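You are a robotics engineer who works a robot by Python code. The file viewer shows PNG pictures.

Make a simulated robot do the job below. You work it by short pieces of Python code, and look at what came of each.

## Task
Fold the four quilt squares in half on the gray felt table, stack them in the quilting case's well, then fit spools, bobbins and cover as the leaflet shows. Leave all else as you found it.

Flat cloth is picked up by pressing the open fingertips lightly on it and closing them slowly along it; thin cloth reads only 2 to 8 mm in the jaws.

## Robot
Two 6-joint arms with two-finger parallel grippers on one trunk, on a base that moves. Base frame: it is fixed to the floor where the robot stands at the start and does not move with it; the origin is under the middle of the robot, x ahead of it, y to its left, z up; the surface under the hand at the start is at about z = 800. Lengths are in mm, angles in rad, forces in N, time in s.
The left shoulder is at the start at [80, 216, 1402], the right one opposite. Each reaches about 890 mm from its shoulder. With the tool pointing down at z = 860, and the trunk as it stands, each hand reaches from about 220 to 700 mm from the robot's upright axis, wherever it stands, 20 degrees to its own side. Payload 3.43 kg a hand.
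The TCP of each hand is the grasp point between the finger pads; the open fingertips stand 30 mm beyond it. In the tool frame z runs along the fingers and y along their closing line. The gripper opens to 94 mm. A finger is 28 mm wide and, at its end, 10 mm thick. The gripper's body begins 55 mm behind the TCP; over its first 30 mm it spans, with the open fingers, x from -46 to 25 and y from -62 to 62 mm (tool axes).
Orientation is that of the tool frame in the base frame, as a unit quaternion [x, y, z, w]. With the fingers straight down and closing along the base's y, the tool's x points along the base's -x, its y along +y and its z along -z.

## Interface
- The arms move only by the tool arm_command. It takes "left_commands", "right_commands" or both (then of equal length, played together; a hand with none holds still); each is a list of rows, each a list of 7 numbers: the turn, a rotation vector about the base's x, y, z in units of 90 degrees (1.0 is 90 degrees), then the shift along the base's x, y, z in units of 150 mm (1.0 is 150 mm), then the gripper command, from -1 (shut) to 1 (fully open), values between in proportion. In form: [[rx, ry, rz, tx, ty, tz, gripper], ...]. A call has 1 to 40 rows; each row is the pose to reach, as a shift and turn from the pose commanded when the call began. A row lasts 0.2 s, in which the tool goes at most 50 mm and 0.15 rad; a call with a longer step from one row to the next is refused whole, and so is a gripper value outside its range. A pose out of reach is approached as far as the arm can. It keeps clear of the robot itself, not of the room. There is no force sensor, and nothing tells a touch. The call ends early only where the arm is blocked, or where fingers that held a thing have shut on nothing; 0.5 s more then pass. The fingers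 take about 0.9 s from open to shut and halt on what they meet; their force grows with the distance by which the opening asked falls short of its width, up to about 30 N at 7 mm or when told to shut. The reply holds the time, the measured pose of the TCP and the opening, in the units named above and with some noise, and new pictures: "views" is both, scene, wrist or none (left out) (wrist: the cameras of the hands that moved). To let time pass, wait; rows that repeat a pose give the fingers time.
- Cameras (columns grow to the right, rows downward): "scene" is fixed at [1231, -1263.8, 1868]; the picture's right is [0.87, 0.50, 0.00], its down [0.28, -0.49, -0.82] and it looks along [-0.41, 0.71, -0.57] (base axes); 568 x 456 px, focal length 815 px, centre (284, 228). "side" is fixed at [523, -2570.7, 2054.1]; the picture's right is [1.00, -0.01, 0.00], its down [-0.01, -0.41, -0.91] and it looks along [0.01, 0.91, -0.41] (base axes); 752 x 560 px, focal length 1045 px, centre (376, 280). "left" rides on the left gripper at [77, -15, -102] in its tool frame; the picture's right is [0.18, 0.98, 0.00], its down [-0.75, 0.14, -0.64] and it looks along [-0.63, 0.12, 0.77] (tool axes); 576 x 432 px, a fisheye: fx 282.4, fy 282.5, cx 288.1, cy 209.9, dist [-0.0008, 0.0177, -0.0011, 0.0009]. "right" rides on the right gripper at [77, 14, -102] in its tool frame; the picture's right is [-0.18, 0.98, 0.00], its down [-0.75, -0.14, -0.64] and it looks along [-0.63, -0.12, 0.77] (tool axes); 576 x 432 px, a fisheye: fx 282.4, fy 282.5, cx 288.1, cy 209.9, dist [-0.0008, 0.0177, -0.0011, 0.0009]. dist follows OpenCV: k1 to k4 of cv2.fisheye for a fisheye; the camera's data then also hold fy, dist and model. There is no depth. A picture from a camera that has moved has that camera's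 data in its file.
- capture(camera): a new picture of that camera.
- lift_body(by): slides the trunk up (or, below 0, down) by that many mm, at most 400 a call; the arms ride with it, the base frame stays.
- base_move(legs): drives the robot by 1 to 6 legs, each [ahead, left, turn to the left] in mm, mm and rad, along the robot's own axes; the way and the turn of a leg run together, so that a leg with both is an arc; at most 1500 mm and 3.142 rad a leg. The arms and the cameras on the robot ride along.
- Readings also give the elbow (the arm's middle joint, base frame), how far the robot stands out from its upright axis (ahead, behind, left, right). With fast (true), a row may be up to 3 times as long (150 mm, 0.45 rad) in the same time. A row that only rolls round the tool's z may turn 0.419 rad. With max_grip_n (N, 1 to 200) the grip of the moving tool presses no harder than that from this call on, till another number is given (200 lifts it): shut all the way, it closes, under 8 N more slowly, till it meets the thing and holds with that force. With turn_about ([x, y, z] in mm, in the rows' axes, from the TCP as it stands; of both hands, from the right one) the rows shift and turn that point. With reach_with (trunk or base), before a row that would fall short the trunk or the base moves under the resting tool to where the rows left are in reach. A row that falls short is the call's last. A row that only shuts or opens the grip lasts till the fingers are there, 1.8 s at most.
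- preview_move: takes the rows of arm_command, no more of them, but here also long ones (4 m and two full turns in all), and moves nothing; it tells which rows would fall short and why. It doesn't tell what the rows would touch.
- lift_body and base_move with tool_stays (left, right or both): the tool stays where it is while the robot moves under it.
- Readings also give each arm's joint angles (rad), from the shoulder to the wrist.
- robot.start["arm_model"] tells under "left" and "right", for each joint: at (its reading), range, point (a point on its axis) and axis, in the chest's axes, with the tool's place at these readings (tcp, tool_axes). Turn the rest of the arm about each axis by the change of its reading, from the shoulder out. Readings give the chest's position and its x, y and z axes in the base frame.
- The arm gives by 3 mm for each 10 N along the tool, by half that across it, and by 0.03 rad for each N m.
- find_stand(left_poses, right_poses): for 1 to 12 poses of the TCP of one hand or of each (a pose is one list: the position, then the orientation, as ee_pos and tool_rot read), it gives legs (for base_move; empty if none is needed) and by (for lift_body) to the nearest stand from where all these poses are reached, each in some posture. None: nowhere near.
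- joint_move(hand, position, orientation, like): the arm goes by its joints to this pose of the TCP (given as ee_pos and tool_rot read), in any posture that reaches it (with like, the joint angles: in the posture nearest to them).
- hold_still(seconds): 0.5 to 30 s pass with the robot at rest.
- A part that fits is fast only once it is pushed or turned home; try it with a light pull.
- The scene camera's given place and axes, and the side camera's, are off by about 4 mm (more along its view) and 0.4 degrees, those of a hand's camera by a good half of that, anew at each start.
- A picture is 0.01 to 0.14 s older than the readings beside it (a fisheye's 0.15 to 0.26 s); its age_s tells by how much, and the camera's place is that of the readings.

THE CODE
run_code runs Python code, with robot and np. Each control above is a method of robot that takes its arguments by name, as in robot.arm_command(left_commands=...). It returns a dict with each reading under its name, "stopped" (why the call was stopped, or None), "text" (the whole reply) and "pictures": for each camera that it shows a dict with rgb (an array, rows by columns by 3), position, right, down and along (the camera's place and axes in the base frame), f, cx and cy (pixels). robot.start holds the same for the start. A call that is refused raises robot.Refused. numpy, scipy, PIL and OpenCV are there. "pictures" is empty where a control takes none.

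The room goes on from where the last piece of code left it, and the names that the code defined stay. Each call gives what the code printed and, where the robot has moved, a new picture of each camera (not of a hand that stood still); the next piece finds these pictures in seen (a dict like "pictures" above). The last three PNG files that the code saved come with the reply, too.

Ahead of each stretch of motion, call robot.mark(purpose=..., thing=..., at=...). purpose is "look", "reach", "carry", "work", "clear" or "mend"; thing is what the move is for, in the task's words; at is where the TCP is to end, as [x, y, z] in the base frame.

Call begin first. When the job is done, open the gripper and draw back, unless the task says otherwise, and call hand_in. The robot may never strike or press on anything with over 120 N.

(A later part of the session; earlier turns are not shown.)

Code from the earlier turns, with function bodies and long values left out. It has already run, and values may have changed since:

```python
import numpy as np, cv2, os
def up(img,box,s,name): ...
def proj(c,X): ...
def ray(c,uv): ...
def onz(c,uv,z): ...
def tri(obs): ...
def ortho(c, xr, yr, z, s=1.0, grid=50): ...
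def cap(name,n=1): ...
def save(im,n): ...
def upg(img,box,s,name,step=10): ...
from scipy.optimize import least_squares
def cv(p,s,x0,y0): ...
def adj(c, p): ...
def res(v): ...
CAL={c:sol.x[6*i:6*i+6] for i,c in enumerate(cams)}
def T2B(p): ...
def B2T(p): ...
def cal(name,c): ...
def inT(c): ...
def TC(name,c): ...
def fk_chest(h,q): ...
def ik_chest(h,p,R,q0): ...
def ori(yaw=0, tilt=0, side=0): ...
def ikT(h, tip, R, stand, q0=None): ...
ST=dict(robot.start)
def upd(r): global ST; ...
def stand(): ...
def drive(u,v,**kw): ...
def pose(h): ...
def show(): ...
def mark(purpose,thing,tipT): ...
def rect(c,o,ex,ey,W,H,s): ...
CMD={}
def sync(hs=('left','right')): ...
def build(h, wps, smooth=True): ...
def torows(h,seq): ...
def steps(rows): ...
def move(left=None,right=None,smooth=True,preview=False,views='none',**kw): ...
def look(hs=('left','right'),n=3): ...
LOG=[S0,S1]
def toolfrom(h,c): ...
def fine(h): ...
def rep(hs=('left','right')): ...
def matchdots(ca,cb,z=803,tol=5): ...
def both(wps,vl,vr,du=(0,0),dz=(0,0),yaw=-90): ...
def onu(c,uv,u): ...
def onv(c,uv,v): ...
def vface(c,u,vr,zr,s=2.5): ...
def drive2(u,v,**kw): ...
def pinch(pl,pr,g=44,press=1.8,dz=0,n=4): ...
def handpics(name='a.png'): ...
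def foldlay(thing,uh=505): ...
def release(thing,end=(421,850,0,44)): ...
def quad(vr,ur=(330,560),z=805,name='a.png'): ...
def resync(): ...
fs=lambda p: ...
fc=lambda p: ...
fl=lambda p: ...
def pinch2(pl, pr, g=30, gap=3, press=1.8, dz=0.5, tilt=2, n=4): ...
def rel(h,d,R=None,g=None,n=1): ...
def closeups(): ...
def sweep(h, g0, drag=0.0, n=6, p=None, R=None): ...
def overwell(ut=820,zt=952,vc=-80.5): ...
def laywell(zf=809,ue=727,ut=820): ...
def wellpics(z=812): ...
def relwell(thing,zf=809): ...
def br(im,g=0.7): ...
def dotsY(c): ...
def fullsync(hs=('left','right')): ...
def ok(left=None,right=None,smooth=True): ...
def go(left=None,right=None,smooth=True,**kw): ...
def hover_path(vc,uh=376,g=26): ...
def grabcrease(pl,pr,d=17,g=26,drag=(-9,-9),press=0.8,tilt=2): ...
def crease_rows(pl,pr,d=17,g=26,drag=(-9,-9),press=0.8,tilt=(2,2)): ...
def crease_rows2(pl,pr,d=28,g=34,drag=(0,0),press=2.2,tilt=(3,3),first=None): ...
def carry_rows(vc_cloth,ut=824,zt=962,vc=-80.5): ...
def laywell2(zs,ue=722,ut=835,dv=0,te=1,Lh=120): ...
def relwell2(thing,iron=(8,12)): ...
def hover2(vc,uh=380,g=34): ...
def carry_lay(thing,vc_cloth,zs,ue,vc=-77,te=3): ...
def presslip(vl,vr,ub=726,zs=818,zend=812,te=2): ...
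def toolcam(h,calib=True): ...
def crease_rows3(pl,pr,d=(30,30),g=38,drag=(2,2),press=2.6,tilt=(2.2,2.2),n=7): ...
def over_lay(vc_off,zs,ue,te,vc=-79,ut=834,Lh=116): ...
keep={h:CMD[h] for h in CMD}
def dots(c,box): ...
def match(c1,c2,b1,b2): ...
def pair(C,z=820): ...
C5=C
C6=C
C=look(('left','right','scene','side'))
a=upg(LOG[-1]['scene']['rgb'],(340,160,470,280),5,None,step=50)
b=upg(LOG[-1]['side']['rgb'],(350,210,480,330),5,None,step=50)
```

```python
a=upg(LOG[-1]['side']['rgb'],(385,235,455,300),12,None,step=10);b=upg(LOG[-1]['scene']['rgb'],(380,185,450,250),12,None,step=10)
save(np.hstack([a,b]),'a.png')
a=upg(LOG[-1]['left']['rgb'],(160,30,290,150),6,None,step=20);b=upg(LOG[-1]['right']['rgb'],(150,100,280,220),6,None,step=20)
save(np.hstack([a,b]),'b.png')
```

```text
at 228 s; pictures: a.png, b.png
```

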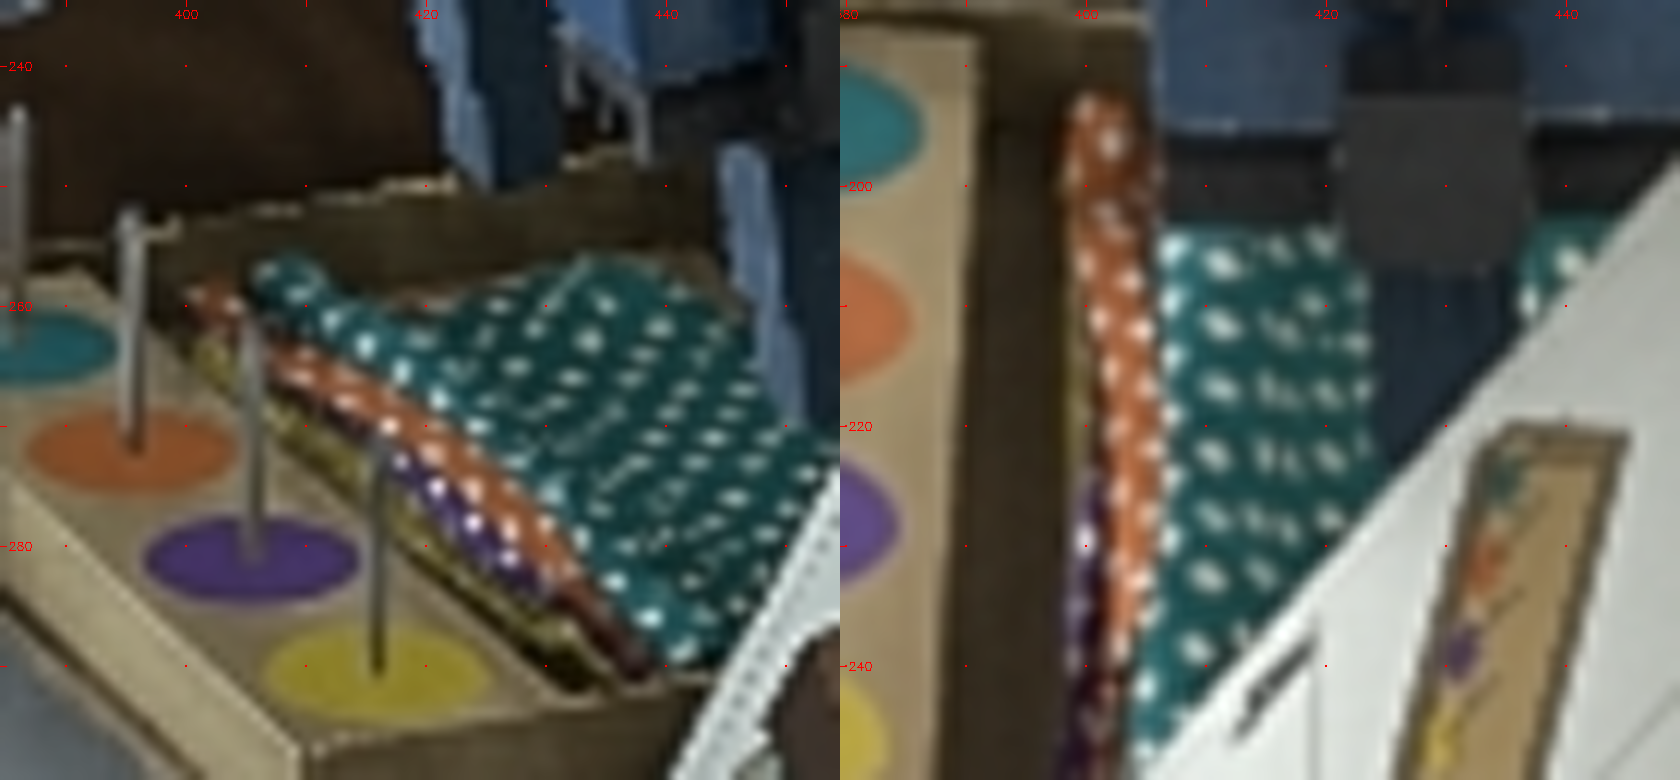

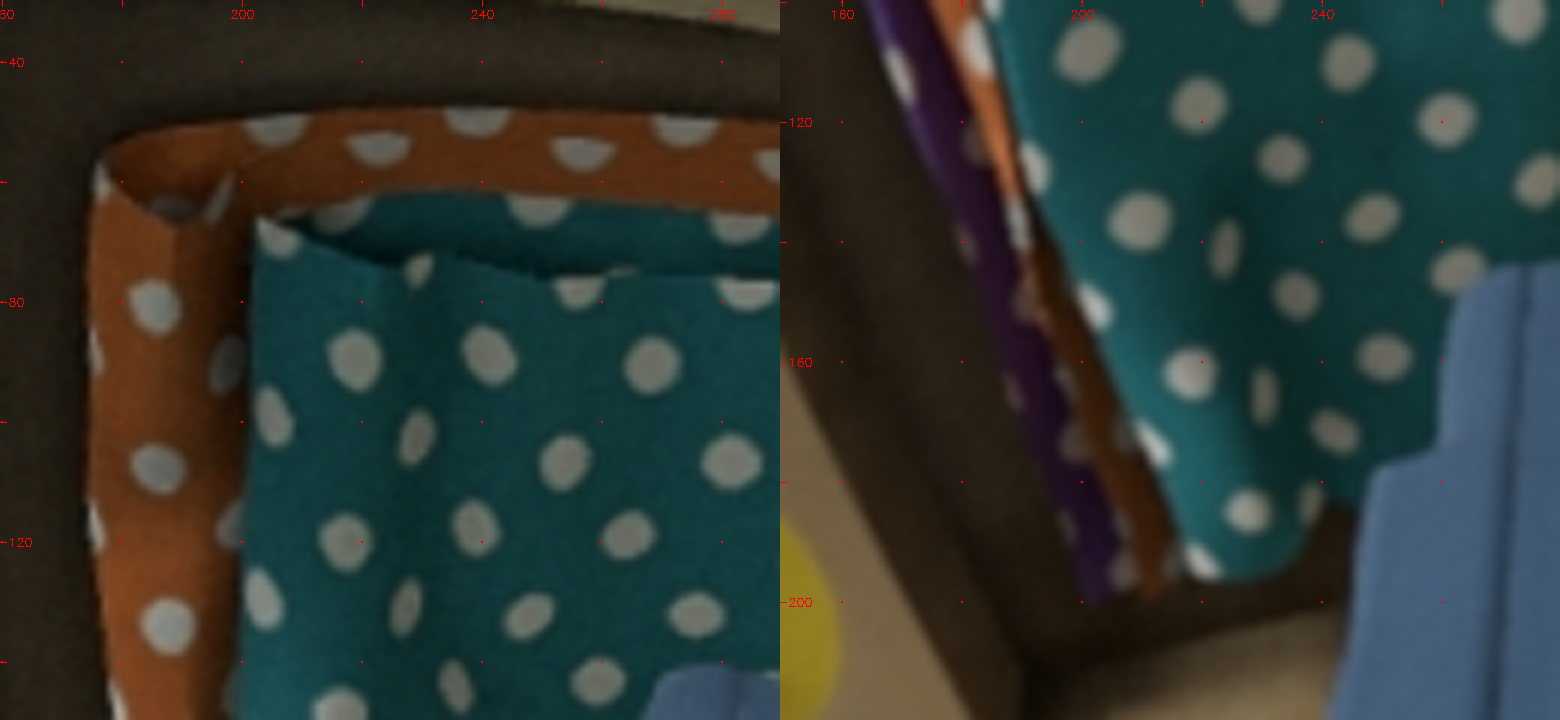

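```python
mark('work','stack of quilt squares (pat the creases flat)',(738,-12,816))
L=[((765,4,872),ori(-45,5),20,6),((743,-8,864),ori(0,2),66,6),((739,-12,836),ori(0,1),70,3),((737,-12,817.5),ori(0,0),70,3),((737,-12,817.2),None,70,1),((737,-12,845),None,70,3),((730,-8,880),ori(0,2),66,2)]
R=[((765,-168,872),ori(-45,5),20,6),((742,-158,864),ori(0,2),66,6),((738,-154,836),ori(0,1),70,3),((736,-154,816),ori(0,0),70,3),((736,-154,815.7),None,70,1),((736,-154,845),None,70,3),((730,-160,880),ori(0,2),66,2)]
print(ok(L,R))
s0,h0=stand();print(s0)
items={'ysp':(576,11.4,820),'tsp':(619,-535,820),'osp':(576,-585,820),'psp':(608,-657,820),'pb':(633,-326,802),'yb':(582,-478,802),'ob':(574,305,802),'tb':(578,413,802)}
pegs={'t':23.8,'o':-45.8,'p':-115.8,'y':-185.7}
for cz in(1360,1380,1402,1420):
  for tl in (0,5):
    st=np.r_[s0[:2],cz];out=[]
    for h,k in(('left','ysp'),('right','tsp'),('right','osp'),('right','psp'),('right','pb'),('right','yb'),('left','ob'),('left','tb')):
        p=np.array(items[k],float);q0=ST[h+'_joint angles']
        q,e,_=ikT(h,p,ori(0,tl),st,q0);q2,e2,_=ikT(h,np.r_[p[:2],930],ori(0,tl),st,q0)
        q3,e3,_=ikT(h,(653,pegs[k[0]],935),ori(0,tl),st,q0);q4,e4,_=ikT(h,(653,pegs[k[0]],850),ori(0,tl),st,q0)
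        out.append('%s %.0f/%.0f/%.0f/%.0f'%(k,e,e2,e3,e4))
    print(cz,tl,out)
```

```text
True
[  93.48  -69.48 1329.5 ]
1360 0 ['ysp 0/27/0/0', 'tsp 0/2/0/0', 'osp 0/6/0/0', 'psp 0/0/6/0', 'pb 0/19/6/0', 'yb 0/21/13/0', 'ob 0/26/3/0', 'tb 0/12/11/0']
1360 5 ['ysp 0/14/0/0', 'tsp 0/0/0/0', 'osp 0/0/0/0', 'psp 0/0/0/0', 'pb 0/6/0/0', 'yb 0/9/1/0', 'ob 0/13/0/0', 'tb 0/1/0/0']
1380 0 ['ysp 0/16/0/0', 'tsp 0/0/0/0', 'osp 0/0/0/0', 'psp 0/0/0/0', 'pb 0/7/0/0', 'yb 0/10/1/0', 'ob 0/15/0/0', 'tb 0/0/0/0']
1380 5 ['ysp 0/3/0/0', 'tsp 0/0/0/0', 'osp 0/0/0/0', 'psp 0/0/0/0', 'pb 0/0/0/0', 'yb 0/0/0/0', 'ob 0/2/0/0', 'tb 0/0/0/0']
1402 0 ['ysp 0/3/0/0', 'tsp 0/0/0/0', 'osp 0/0/0/0', 'psp 0/0/0/0', 'pb 0/0/0/0', 'yb 0/0/0/0', 'ob 0/2/0/0', 'tb 0/0/0/0']
1402 5 ['ysp 0/0/0/0', 'tsp 0/0/0/0', 'osp 0/0/0/0', 'psp 0/0/0/0', 'pb 0/0/0/0', 'yb 0/0/0/0', 'ob 0/0/0/0', 'tb 0/0/0/0']
1420 0 ['ysp 0/0/0/0', 'tsp 0/0/0/0', 'osp 0/0/0/0', 'psp 0/0/0/0', 'pb 0/0/0/0', 'yb 0/0/0/0', 'ob 0/0/0/0', 'tb 0/0/0/0']
1420 5 ['ysp 0/0/0/0', 'tsp 0/0/0/0', 'osp 0/0/0/0', 'psp 0/0/0/0', 'pb 0/0/0/0', 'yb 0/0/0/0', 'ob 0/0/0/0', 'tb 0/0/0/0']
at 228 s; pictures: scene, side
```

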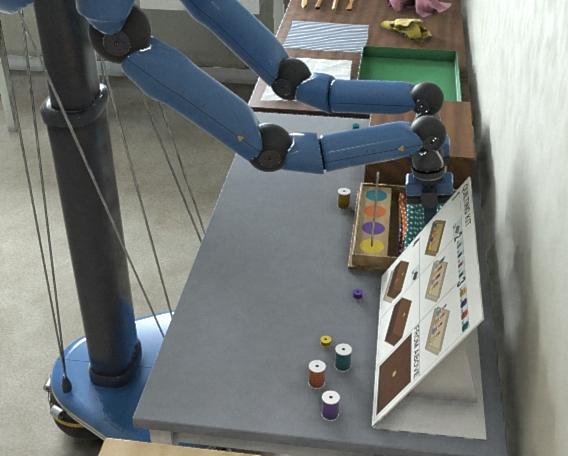

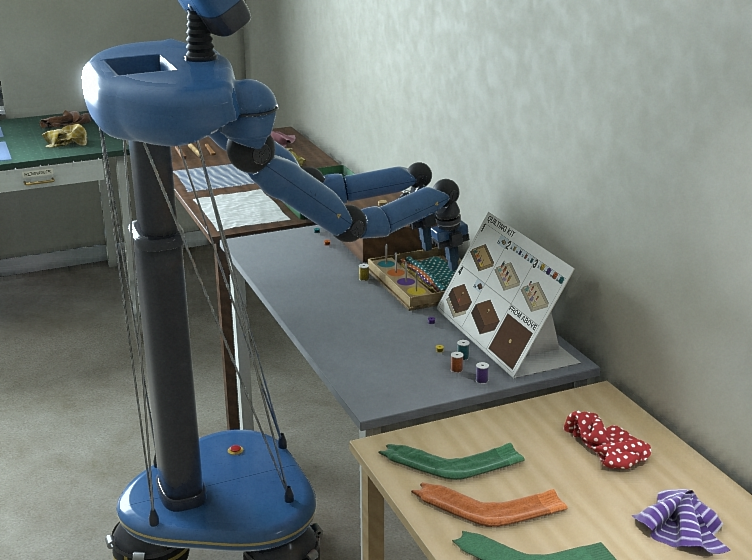

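```python
L=L[:-2]+[((737,-12,852),None,70,3)];R=R[:-2]+[((736,-154,852),None,70,3)]
go(L,R)
rep()
C=look(('left','right','scene','side'));C9=C
mark('clear','stack of quilt squares',(737,-12,942))
keep={h:(CMD[h],fine(h)) for h in CMD}
r=upd(robot.lift_body(by=92))
for h in CMD:
    f=fine(h);CMD[h]=(keep[h][0][0]+f[0]-keep[h][1][0],keep[h][0][1]);print(h,CMD[h][0],f[0]-keep[h][1][0])
C=look(('left','right','scene','side'));C10=C
a=upg(LOG[-1]['scene']['rgb'],(340,160,470,280),5,None,step=50);b=upg(LOG[-1]['side']['rgb'],(350,210,480,330),5,None,step=50)
save(np.hstack([ortho(C['left'],(600,880),(-240,80),822,2.5),ortho(C['right'],(600,880),(-240,80),822,2.5)]),'a.png');save(np.hstack([a,b]),'b.png');print(stand())
```

```text
Traceback (most recent call last):
  File "code90", line 2, in <module>
    go(L,R)
    ~~^^^^^
  File "code46", line 14, in go
    r=move(left,right,smooth,**kw)
  File "code11", line 38, in move
    r=upd(robot.arm_command(**args,**kw))
          ~~~~~~~~~~~~~~~~~^^^^^^^^^^^^^
Refused: row 8 steps farther than a row can; nothing moved
at 228 s; pictures: scene, side
```

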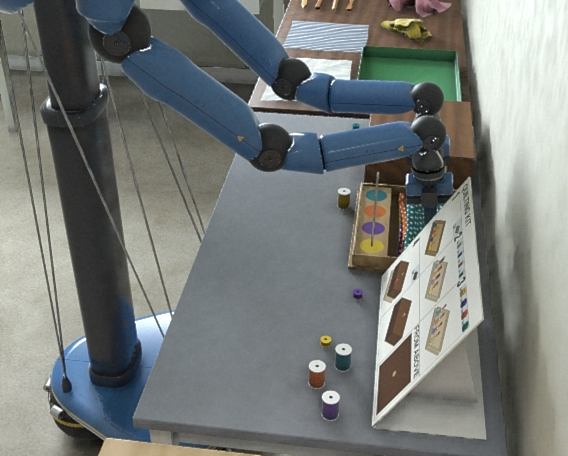

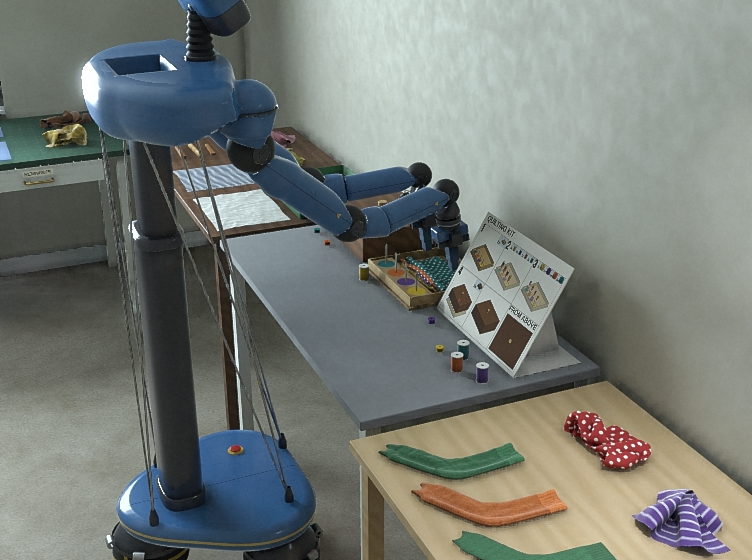

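```python
L[1]=L[1][:3]+(8,);R[1]=R[1][:3]+(8,)
print(steps(torows('left',build('left',L))))
mark('work','stack of quilt squares (pat the creases flat)',(738,-12,816))
go(L,R)
rep()
C=look(('left','right','scene','side'));C9=C
mark('clear','stack of quilt squares',(737,-12,942))
keep={h:(CMD[h],fine(h)) for h in CMD}
r=upd(robot.lift_body(by=92))
for h in CMD:
    f=fine(h);CMD[h]=(keep[h][0][0]+f[0]-keep[h][1][0],keep[h][0][1]);print(h,CMD[h][0],f[0]-keep[h][1][0])
C=look(('left','right','scene','side'));C10=C
a=upg(LOG[-1]['scene']['rgb'],(340,160,470,280),5,None,step=50);b=upg(LOG[-1]['side']['rgb'],(350,210,480,330),5,None,step=50)
save(np.hstack([ortho(C['left'],(600,880),(-240,80),822,2.5),ortho(C['right'],(600,880),(-240,80),822,2.5)]),'a.png');save(np.hstack([a,b]),'b.png');print(stand())
```

```text
(np.float64(18.1), np.float64(0.143))
left cmd [737. -12. 852.] meas-cmd [-1.3  1.2 -1.1] rot err [ 0.38 -0.42 -0.21] open 68.8
right cmd [ 736. -154.  852.] meas-cmd [ 0.3  0.9 -0.1] rot err [ 0.   -0.   -0.21] open 69.0
left fine [736.6 -11.4 851. ] fine-cmd [-0.4  0.6 -1. ] rot [ 0.35 -0.31 -0.02] read-fine [-0.8  0.5 -0.1] open 68.8
right fine [ 735.5 -153.6  850.9] fine-cmd [-0.5  0.4 -1.1] rot [-0.03  0.08 -0.19] read-fine [0.8 0.5 1. ] open 69.0
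left [736.45 -11.5  943.49] [-0.55  0.5  91.49]
right [ 735.89 -153.96  943.49] [-0.11  0.04 91.49]
(array([  93.48,  -69.48, 1419.5 ]), np.float64(0.28805823058902513))
at 235 s; pictures: scene, right, left, side, a.png, b.png
```

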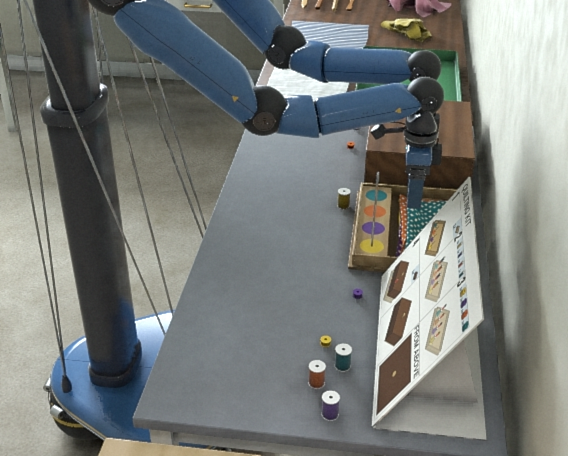

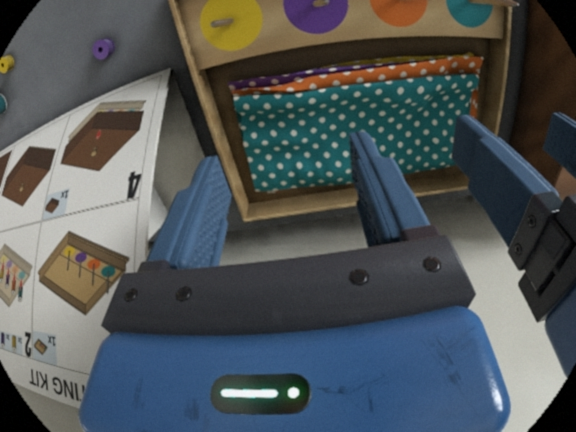

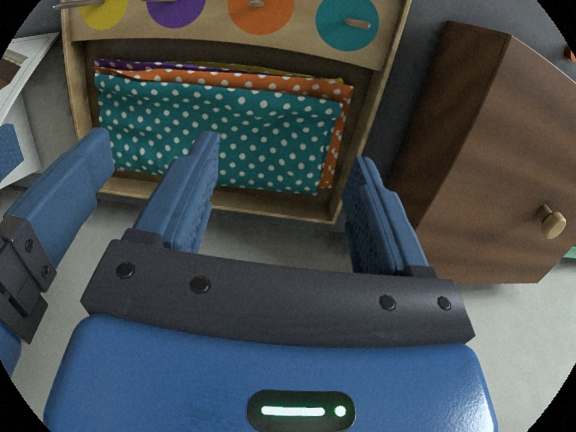

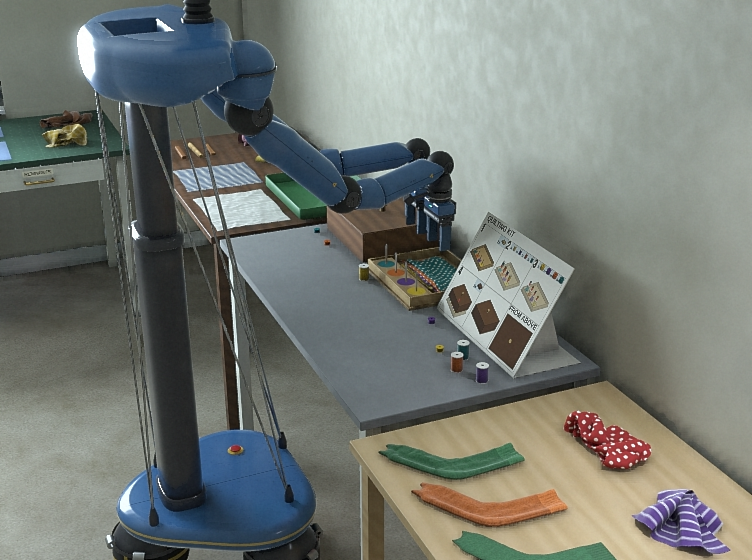

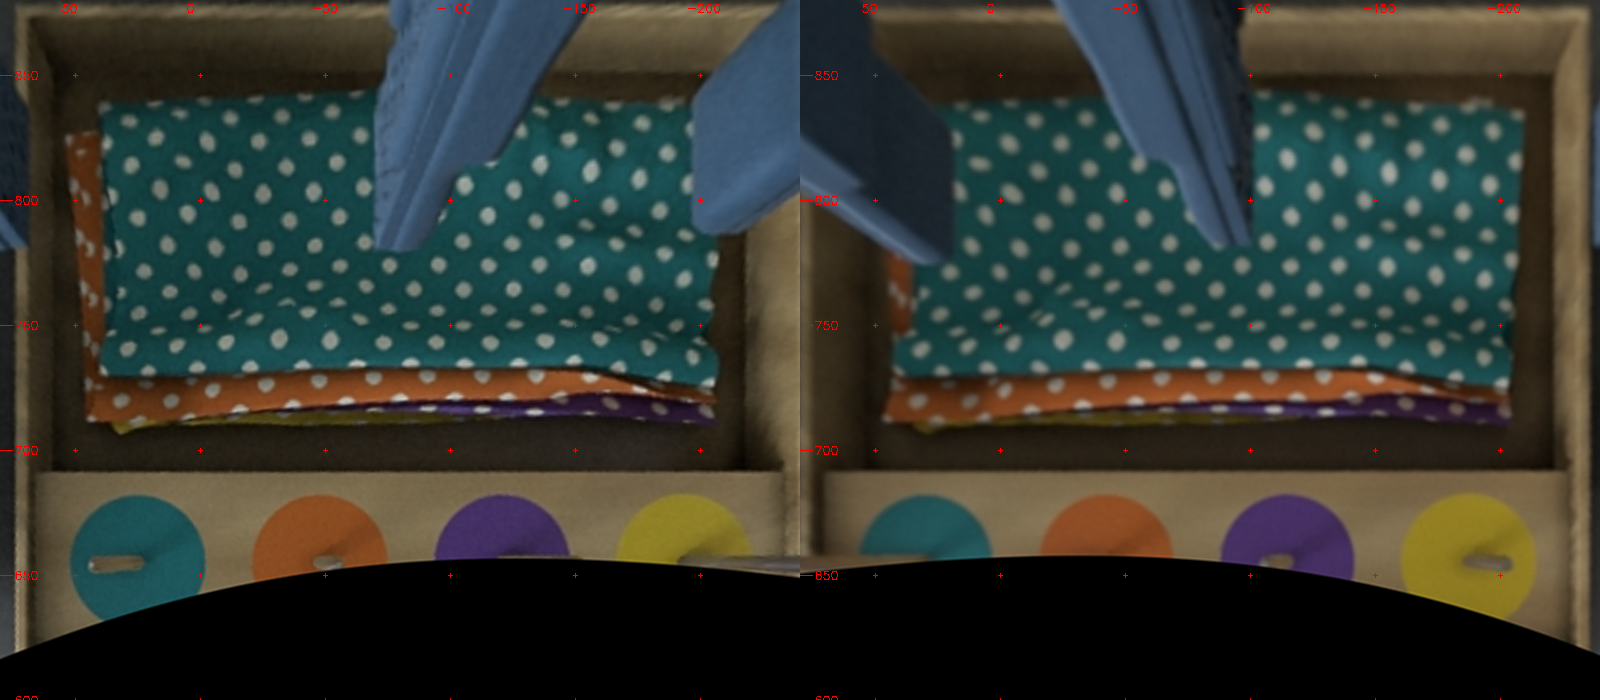

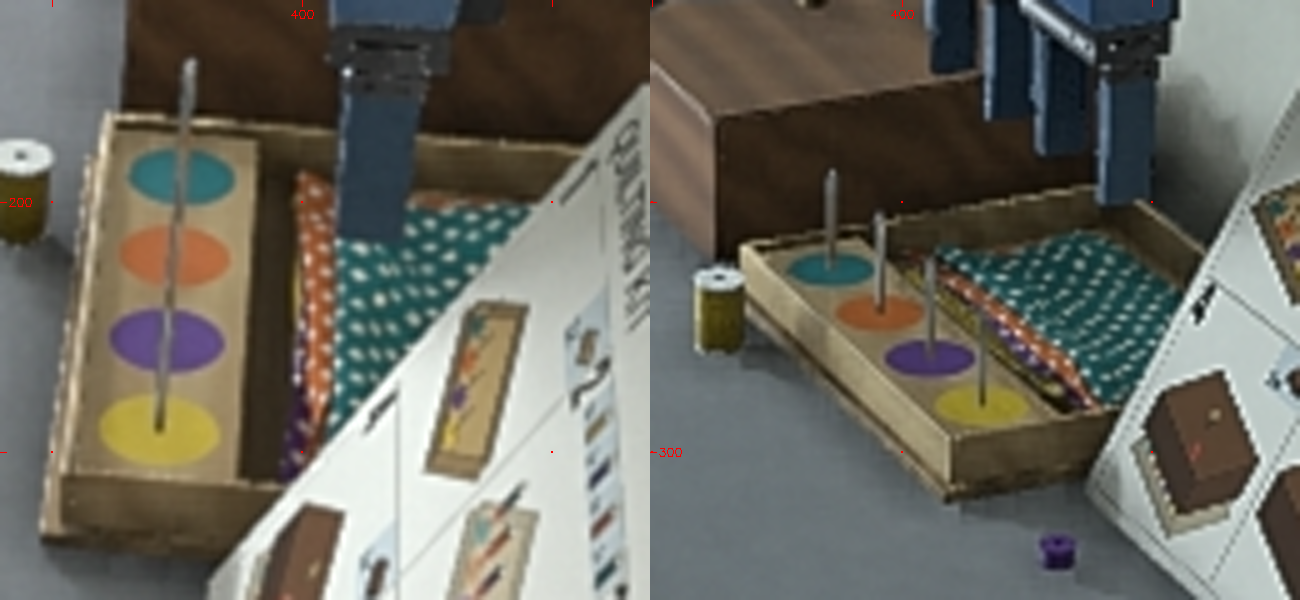

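```python
P=match(C10['left'],C10['right'],(90,60,350,200),(230,50,490,200));
print('stack z percentiles',np.percentile(P[:,2],[5,25,50,75,95]))
mark('reach','yellow spool and teal spool',(576,11.4,878))
L=[((660,2,938),ori(0,0),60,4),((600,10,908),None,52,3),((576,11.4,878),None,48,3)]
R=[((672,-185,938),ori(0,0),62,3),((628,-320,915),None,54,4),((619,-490,890),None,48,5),((619,-535,878),None,48,3)]
go(L,R);rep()
H1=look(('left','right'))
def near(h,s=6,box=(220,60,360,200)): return upg(LOG[-1][h]['rgb'],box,s,None,step=20)
save(np.hstack([near('left'),near('right')]),'a.png')
```

```text
stack z percentiles [818.  820.  823.5 830.5 858. ]
left cmd [576.   11.4 878. ] meas-cmd [-1.   0.3 -1. ] rot err [ 0.18 -0.27 -0.1 ] open 47.8
right cmd [ 619. -535.  878.] meas-cmd [-0.7  0.5 -0.1] rot err [ 0.36  0.05 -0.1 ] open 49.0
left fine [575.9  11.1 877.2] fine-cmd [-0.1 -0.3 -0.8] rot [ 0.12 -0.22  0.07] read-fine [-0.8  0.5 -0.2] open 47.8
right fine [ 617.5 -534.9  877.1] fine-cmd [-1.5  0.1 -0.9] rot [ 0.38  0.19 -0.13] read-fine [0.8 0.5 0.8] open 49.0
at 239 s; pictures: scene, right, left, side, a.png
```

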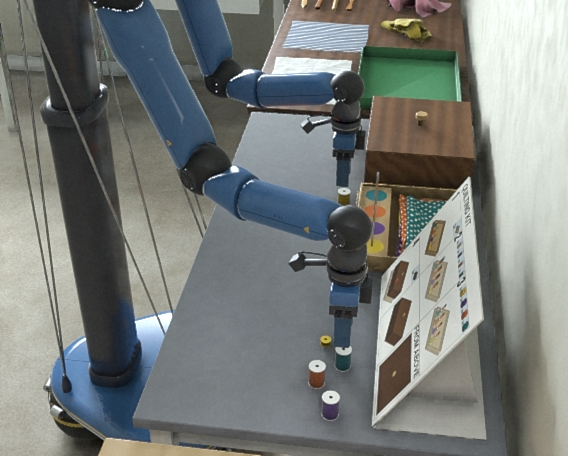

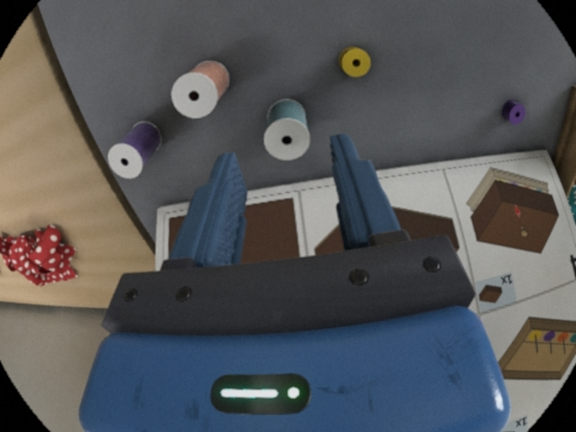

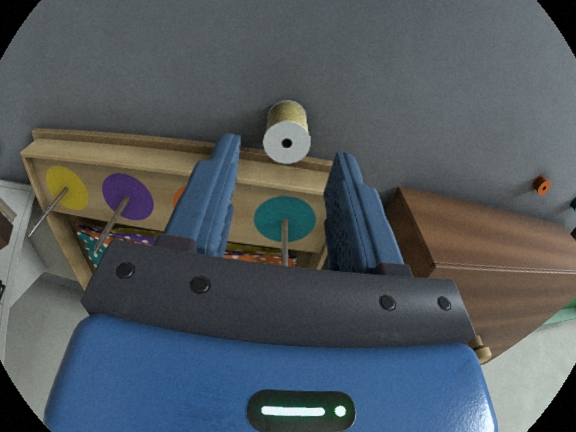

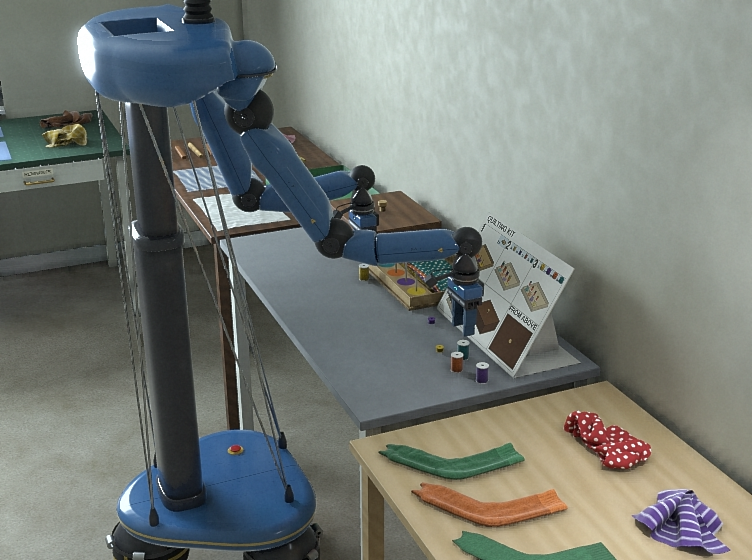

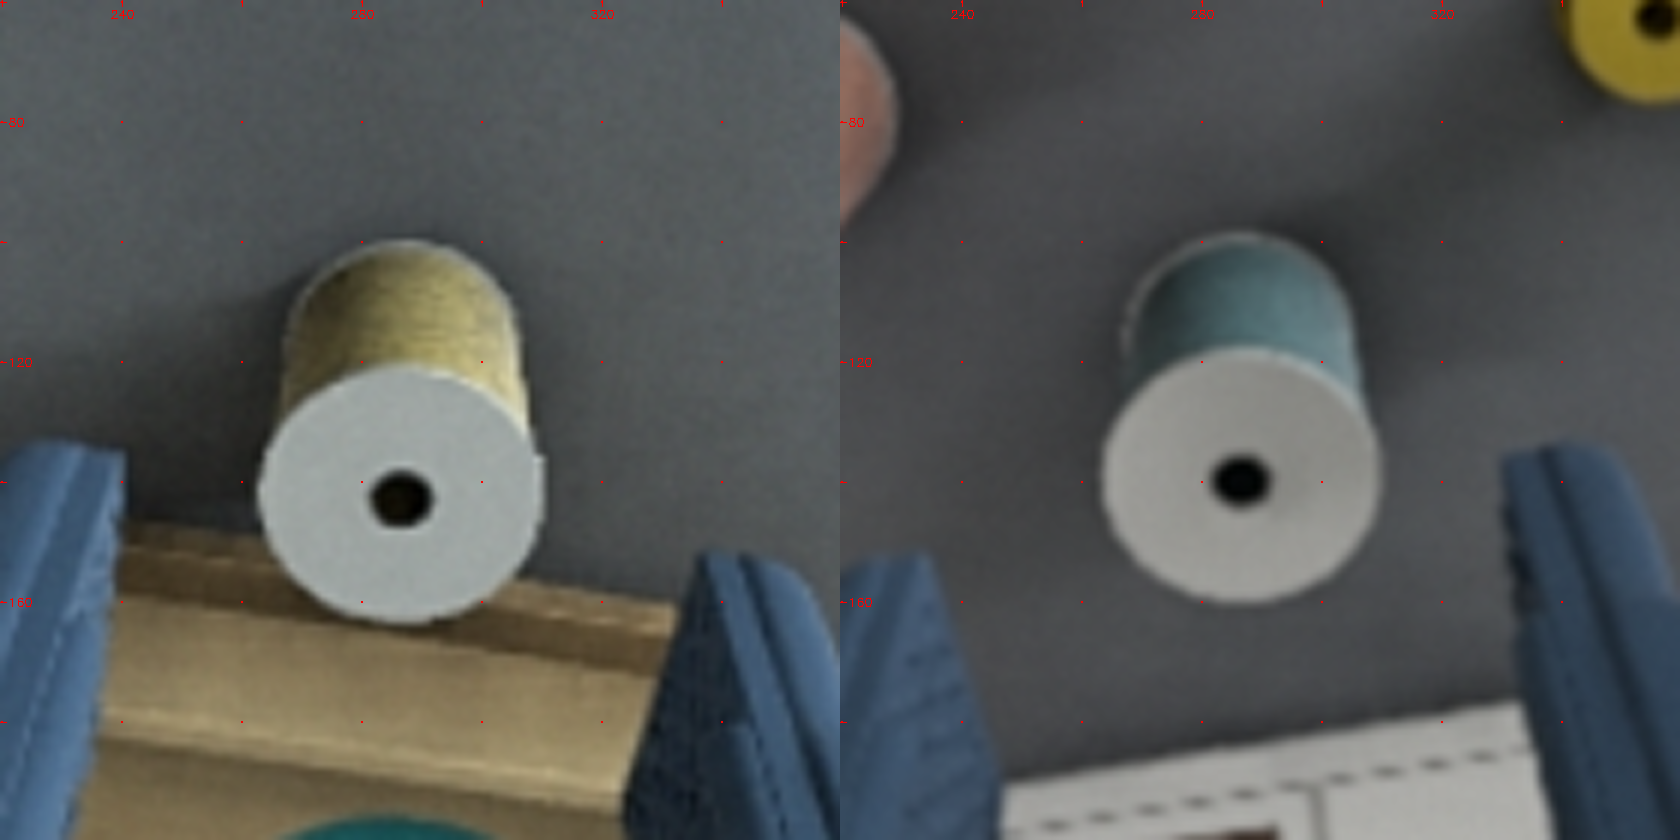

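```python
from scipy.ndimage import map_coordinates, gaussian_filter1d
def samp(c,X):
    uv=proj(c,X);im=c['rgb'].astype(np.float32)
    return np.stack([map_coordinates(im[...,k],[uv[...,1],uv[...,0]],order=1,mode='nearest') for k in range(3)],-1)
def circ(c,p,r,w=3,ang=None,it=3,sign=0,E=np.eye(3)):
    # circle in the plane z=p[2]; returns centre, radius, rms, edge pixels
    p=np.array(p,float)
    if ang is None: ang=np.arange(0,360,4)
    a=np.radians(ang);D=np.stack([np.cos(a),np.sin(a),0*a],1)
    for i in range(it):
        t=np.arange(max(r-w,0.3),r+w,0.05);X=p+D[:,None]*t[None,:,None]
        I=gaussian_filter1d(samp(c,X),6,axis=1,order=1,mode='nearest')
        G=np.linalg.norm(I,axis=2) if sign==0 else sign*I.sum(2)
        G[:,:4]=0;G[:,-4:]=0
        k=G.argmax(1);P=p+D*t[k][:,None];wt=np.sqrt(np.clip(G.max(1)/np.median(G.max(1)),0,1))
        s=least_squares(lambda x:wt*(np.hypot(P[:,0]-x[0],P[:,1]-x[1])-x[2]),[p[0],p[1],r],loss='cauchy',f_scale=0.15)
        p=np.r_[s.x[:2],p[2]];r=s.x[2];w=max(w*0.6,1.2)
    return p,r,np.median(np.abs(s.fun)),proj(c,P)
def holeat(c,p,R=6):
    # darkest blob near p
    g=np.mgrid[-R:R:0.25,-R:R:0.25];X=np.stack([p[0]+g[0],p[1]+g[1],np.full_like(g[0],p[2])],-1)
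    I=cv2.GaussianBlur(samp(c,X).sum(2),(0,0),8);i=np.unravel_index(I.argmin(),I.shape);return X[i]
def spool(c,p,r=15,rh=3.4,R=6,ang=None,pr=True):
    q=holeat(c,p,R);h=circ(c,q,rh,1.8,sign=1);o=circ(c,h[0],r,2.5,ang=ang)
    if pr: print('hole',h[0].round(2),'r %.2f e %.2f'%h[1:3],' outer',o[0].round(2),'r %.2f e %.2f'%o[1:3])
    return h,o
spool(H1['left'],(576,11.4,845))
for p in((619,-535,845),(576,-585,845),(608,-657,845)): spool(H1['right'],p)
spool(H1['right'],(582,-478.5,813),10,3);spool(H1['right'],(633,-326,813),10,3);
spool(H1['left'],(574,305,813),10,3,R=7);
for h,v in(('left',23.8),('left',-115.8),('left',-185.7)):
    o=circ(H1[h],(652.8,v,831),25.5,4);print(o[0].round(2),o[1:3])
```

```text
hole [577.29  10.64 845.  ] r 3.29 e 0.05  outer [577.28  10.61 845.  ] r 15.16 e 0.11
hole [ 620.11 -535.59  845.  ] r 2.99 e 0.05  outer [ 619.93 -535.44  845.  ] r 15.14 e 0.11
hole [ 577.29 -585.67  845.  ] r 3.09 e 0.05  outer [ 577.23 -585.54  845.  ] r 15.15 e 0.12
hole [ 608.61 -657.24  845.  ] r 2.93 e 0.05  outer [ 608.29 -656.86  845.  ] r 15.55 e 0.26
hole [ 583.02 -479.53  813.  ] r 2.62 e 0.05  outer [ 583.06 -479.54  813.  ] r 10.39 e 0.07
hole [ 633.7  -326.89  813.  ] r 2.20 e 0.11  outer [ 633.44 -327.22  813.  ] r 10.14 e 0.17
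hole [572.58 308.92 813.  ] r 2.65 e 0.18  outer [572.55 308.47 813.  ] r 10.28 e 0.23
[655.42  23.18 831.  ] (np.float64(26.116305408898356), np.float64(0.1178843649582646))
[ 655.35 -117.88  831.  ] (np.float64(26.105410173602863), np.float64(0.12306182317693619))
[ 655.5  -188.41  831.  ] (np.float64(26.263750586311176), np.float64(0.14557408139163897))
at 239 s; pictures: none, as the robot has not moved
```

```python
mark('reach','yellow spool and teal spool',(577.3,10.8,806))
L=[((577.5,10.9,850),None,46,2),((577.5,10.9,806),None,44,4)]
R=[((621.0,-535.5,850),None,46,2),((620.8,-535.5,804.5),None,44,4)]
go(L+[(None,None,0,1)],R+[(None,None,0,1)],max_grip_n=18);rep()
G1=look(('left','right'));F1={h:fine(h) for h in CMD}
save(np.hstack([near('left',5,(205,90,375,260)),near('right',5,(205,90,375,260))]),'a.png')
spool(G1['left'],(577.3,10.6,845));spool(G1['right'],(620,-535.5,845));
```

```text
left cmd [577.5  10.9 806. ] meas-cmd [-1.2  0.4 -0.3] rot err [ 0.2  -0.16 -0.1 ] open 28.2
right cmd [ 620.8 -535.5  804.5] meas-cmd [-0.   0.6  0.4] rot err [ 0.38  0.16 -0.1 ] open 29.5
left fine [577.1  10.5 805.8] fine-cmd [-0.4 -0.4 -0.2] rot [ 0.11 -0.17  0.07] read-fine [-0.8  0.7 -0.1] open 28.2
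right fine [ 620.  -535.5  804.1] fine-cmd [-0.8  0.  -0.4] rot [ 0.37  0.24 -0.13] read-fine [0.7 0.5 0.8] open 29.5
hole [577.53   8.01 845.  ] r 3.42 e 0.05  outer [577.25   8.18 845.  ] r 15.17 e 0.24
hole [ 620.74 -536.23  845.  ] r 3.20 e 0.04  outer [ 620.12 -536.13  845.  ] r 15.35 e 0.26
at 241 s; pictures: scene, right, left, side, a.png
```

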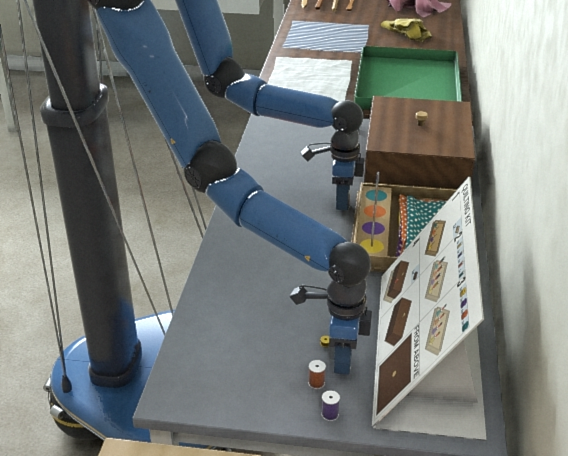

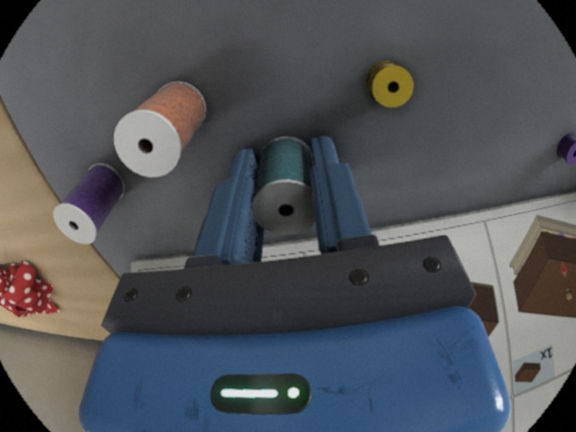

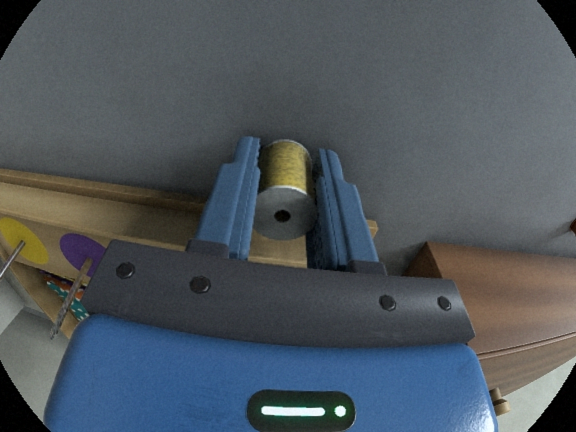

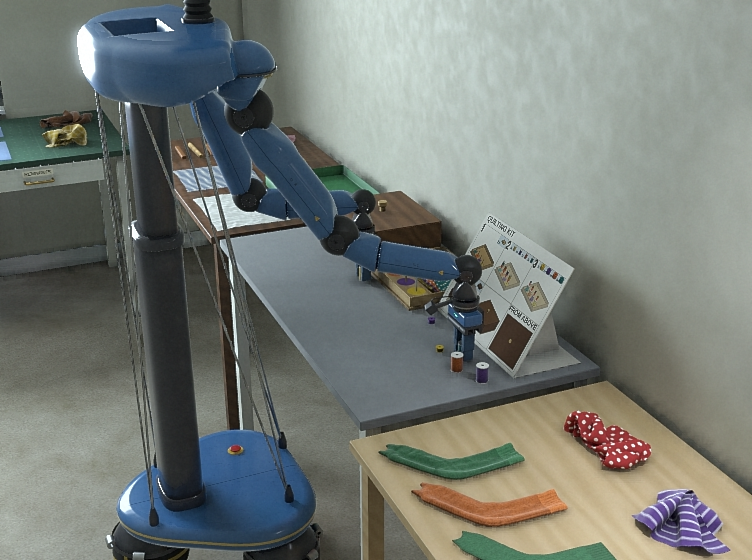

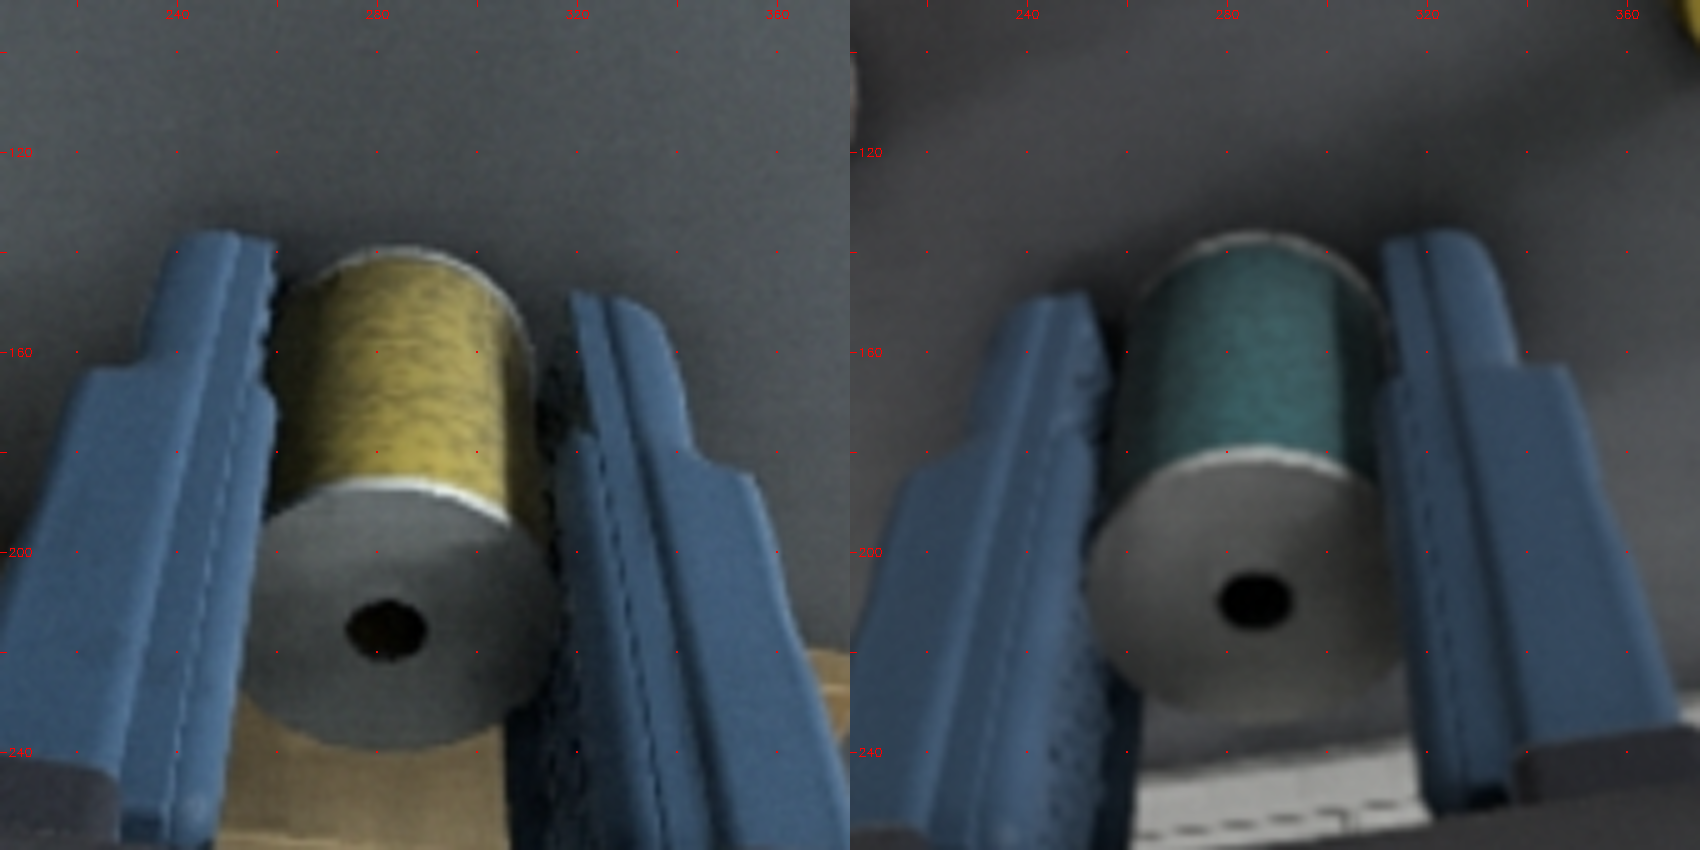

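```python
def arcfit(c,p,r,ang,w=2.0):
    p=np.array(p,float);a=np.radians(ang);D=np.stack([np.cos(a),np.sin(a),0*a],1)
    for i in range(3):
        t=np.arange(r-w,r+w,0.05);X=p+D[:,None]*t[None,:,None]
        I=samp(c,X).min(2);G=-gaussian_filter1d(I,4,axis=1,order=1,mode='nearest');G[:,:3]=0;G[:,-3:]=0
        P=p+D*t[G.argmax(1)][:,None]
        s=least_squares(lambda x:np.hypot(P[:,0]-x[0],P[:,1]-x[1])-r,p[:2],loss='cauchy',f_scale=0.2);p=np.r_[s.x,p[2]];w=1.3
    return p,np.median(np.abs(s.fun))
for nm,CC in(('hover',H1),('grip',G1)):
    for h,p in(('left',(577.3,9.5,799.5)),('right',(620,-535.8,799.5))):
        print(nm,h,arcfit(CC[h],p,15.3,np.arange(125,236,3)))
def drawc(c,lst,box,s=6):
    im=upg(c['rgb'],box,s,None,step=1000).copy()
    for p,r in lst:
        a=np.radians(np.arange(0,360,6));uv=proj(c,np.array(p)+r*np.stack([np.cos(a),np.sin(a),0*a],1))
        for x,y in uv: cv2.circle(im,(int((x-box[0]+.5)*s),int((y-box[1]+.5)*s)),1,(255,0,0),-1)
    return im
print(CAL['left'],CAL['right'])
```

```text
hover left (array([578.08,  10.88, 799.5 ]), np.float64(0.08980534011783803))
hover right (array([ 621.08, -535.94,  799.5 ]), np.float64(0.10148908539546575))
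grip left (array([578.79,   8.69, 799.5 ]), np.float64(0.1164815244609283))
grip right (array([ 622.23, -536.47,  799.5 ]), np.float64(0.08923408133376931))
[ 0.01 -1.99  1.12  0.04  0.08  0.04] [ 0.57  1.7  -1.2  -0.1   0.04  0.04]
at 241 s; pictures: none, as the robot has not moved
```

```python
for nm,p,r,rh in(('osp',(577.3,-585.6,845),15,3.3),('psp',(608.6,-657.2,845),15,3.3),('yb',(583,-479.5,813),10,2.8)):
    obs=[]
    for CC in(H1,G1):
        h,o=spool(CC['right'],p,r,rh,R=4);obs.append((CC['right'],proj(CC['right'],h[0])))
    print(nm,tri(obs))
def intool(F,p): return F[1].T@(np.array(p,float)-F[0])
BORE={'left':intool(F1['left'],(577.6,8.3,799)),'right':intool(F1['right'],(620.6,-536.1,799))};print(BORE)
mark('carry','yellow spool',(655,-186,914))
L=[((577.5,8,850),None,0,3),((595,-40,908),None,0,3),((638,-145,920),None,0,4),((655,-186,914),None,0,3)]
R=[((620.8,-535.5,850),None,0,3),((618,-515,895),None,0,3),((612,-440,920),None,0,4),((610,-415,922),None,0,3)]
go(L,R);rep()
P1=look(('left','right','scene'))
save(np.hstack([near('left',5,(205,50,375,260)),upg(LOG[-1]['scene']['rgb'],(335,170,420,275),10,None,step=20)]),'a.png')
```

```text
hole [ 577.29 -585.67  845.  ] r 3.09 e 0.05  outer [ 577.23 -585.54  845.  ] r 15.15 e 0.12
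hole [ 577.69 -584.59  845.  ] r 3.22 e 0.02  outer [ 577.49 -584.3   845.  ] r 15.14 e 0.16
osp (array([ 578.2 , -586.46,  842.51]), [array([0.4, 0.5]), array([-0.7, -0.7])])
hole [ 608.61 -657.23  845.  ] r 2.93 e 0.09  outer [ 608.24 -656.89  845.  ] r 15.53 e 0.26
hole [ 608.9  -655.99  845.  ] r 3.12 e 0.07  outer [ 608.31 -654.7   845.  ] r 15.68 e 0.30
psp (array([ 609.56, -658.26,  843.54]), [array([0.4, 0.3]), array([-0.5, -0.4])])
hole [ 583.02 -479.53  813.  ] r 2.62 e 0.05  outer [ 583.05 -479.54  813.  ] r 10.39 e 0.05
hole [ 583.48 -478.57  813.  ] r 2.75 e 0.00  outer [ 583.44 -478.58  813.  ] r 10.35 e 0.05
yb (array([ 581.61, -480.78,  819.27]), [array([ 0.1, -0.1]), array([-0.1,  0.2])])
{'left': array([-0.45, -2.26,  6.75]), 'right': array([-0.61, -0.68,  5.08])}
left cmd [ 655. -186.  914.] meas-cmd [-0.4 -0.  -0.3] rot err [ 0.2  -0.16 -0.1 ] open 28.2
right cmd [ 610. -415.  922.] meas-cmd [-0.3  1.2  0. ] rot err [ 0.25  0.07 -0.1 ] open 29.5
left fine [ 655.4 -186.5  913.8] fine-cmd [ 0.4 -0.5 -0.2] rot [ 0.15 -0.15  0.09] read-fine [-0.8  0.4 -0.1] open 28.2
right fine [ 609.  -414.3  921.2] fine-cmd [-1.   0.7 -0.8] rot [ 0.28  0.2  -0.15] read-fine [0.7 0.5 0.8] open 29.5
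at 244 s; pictures: scene, right, left, side, a.png
```

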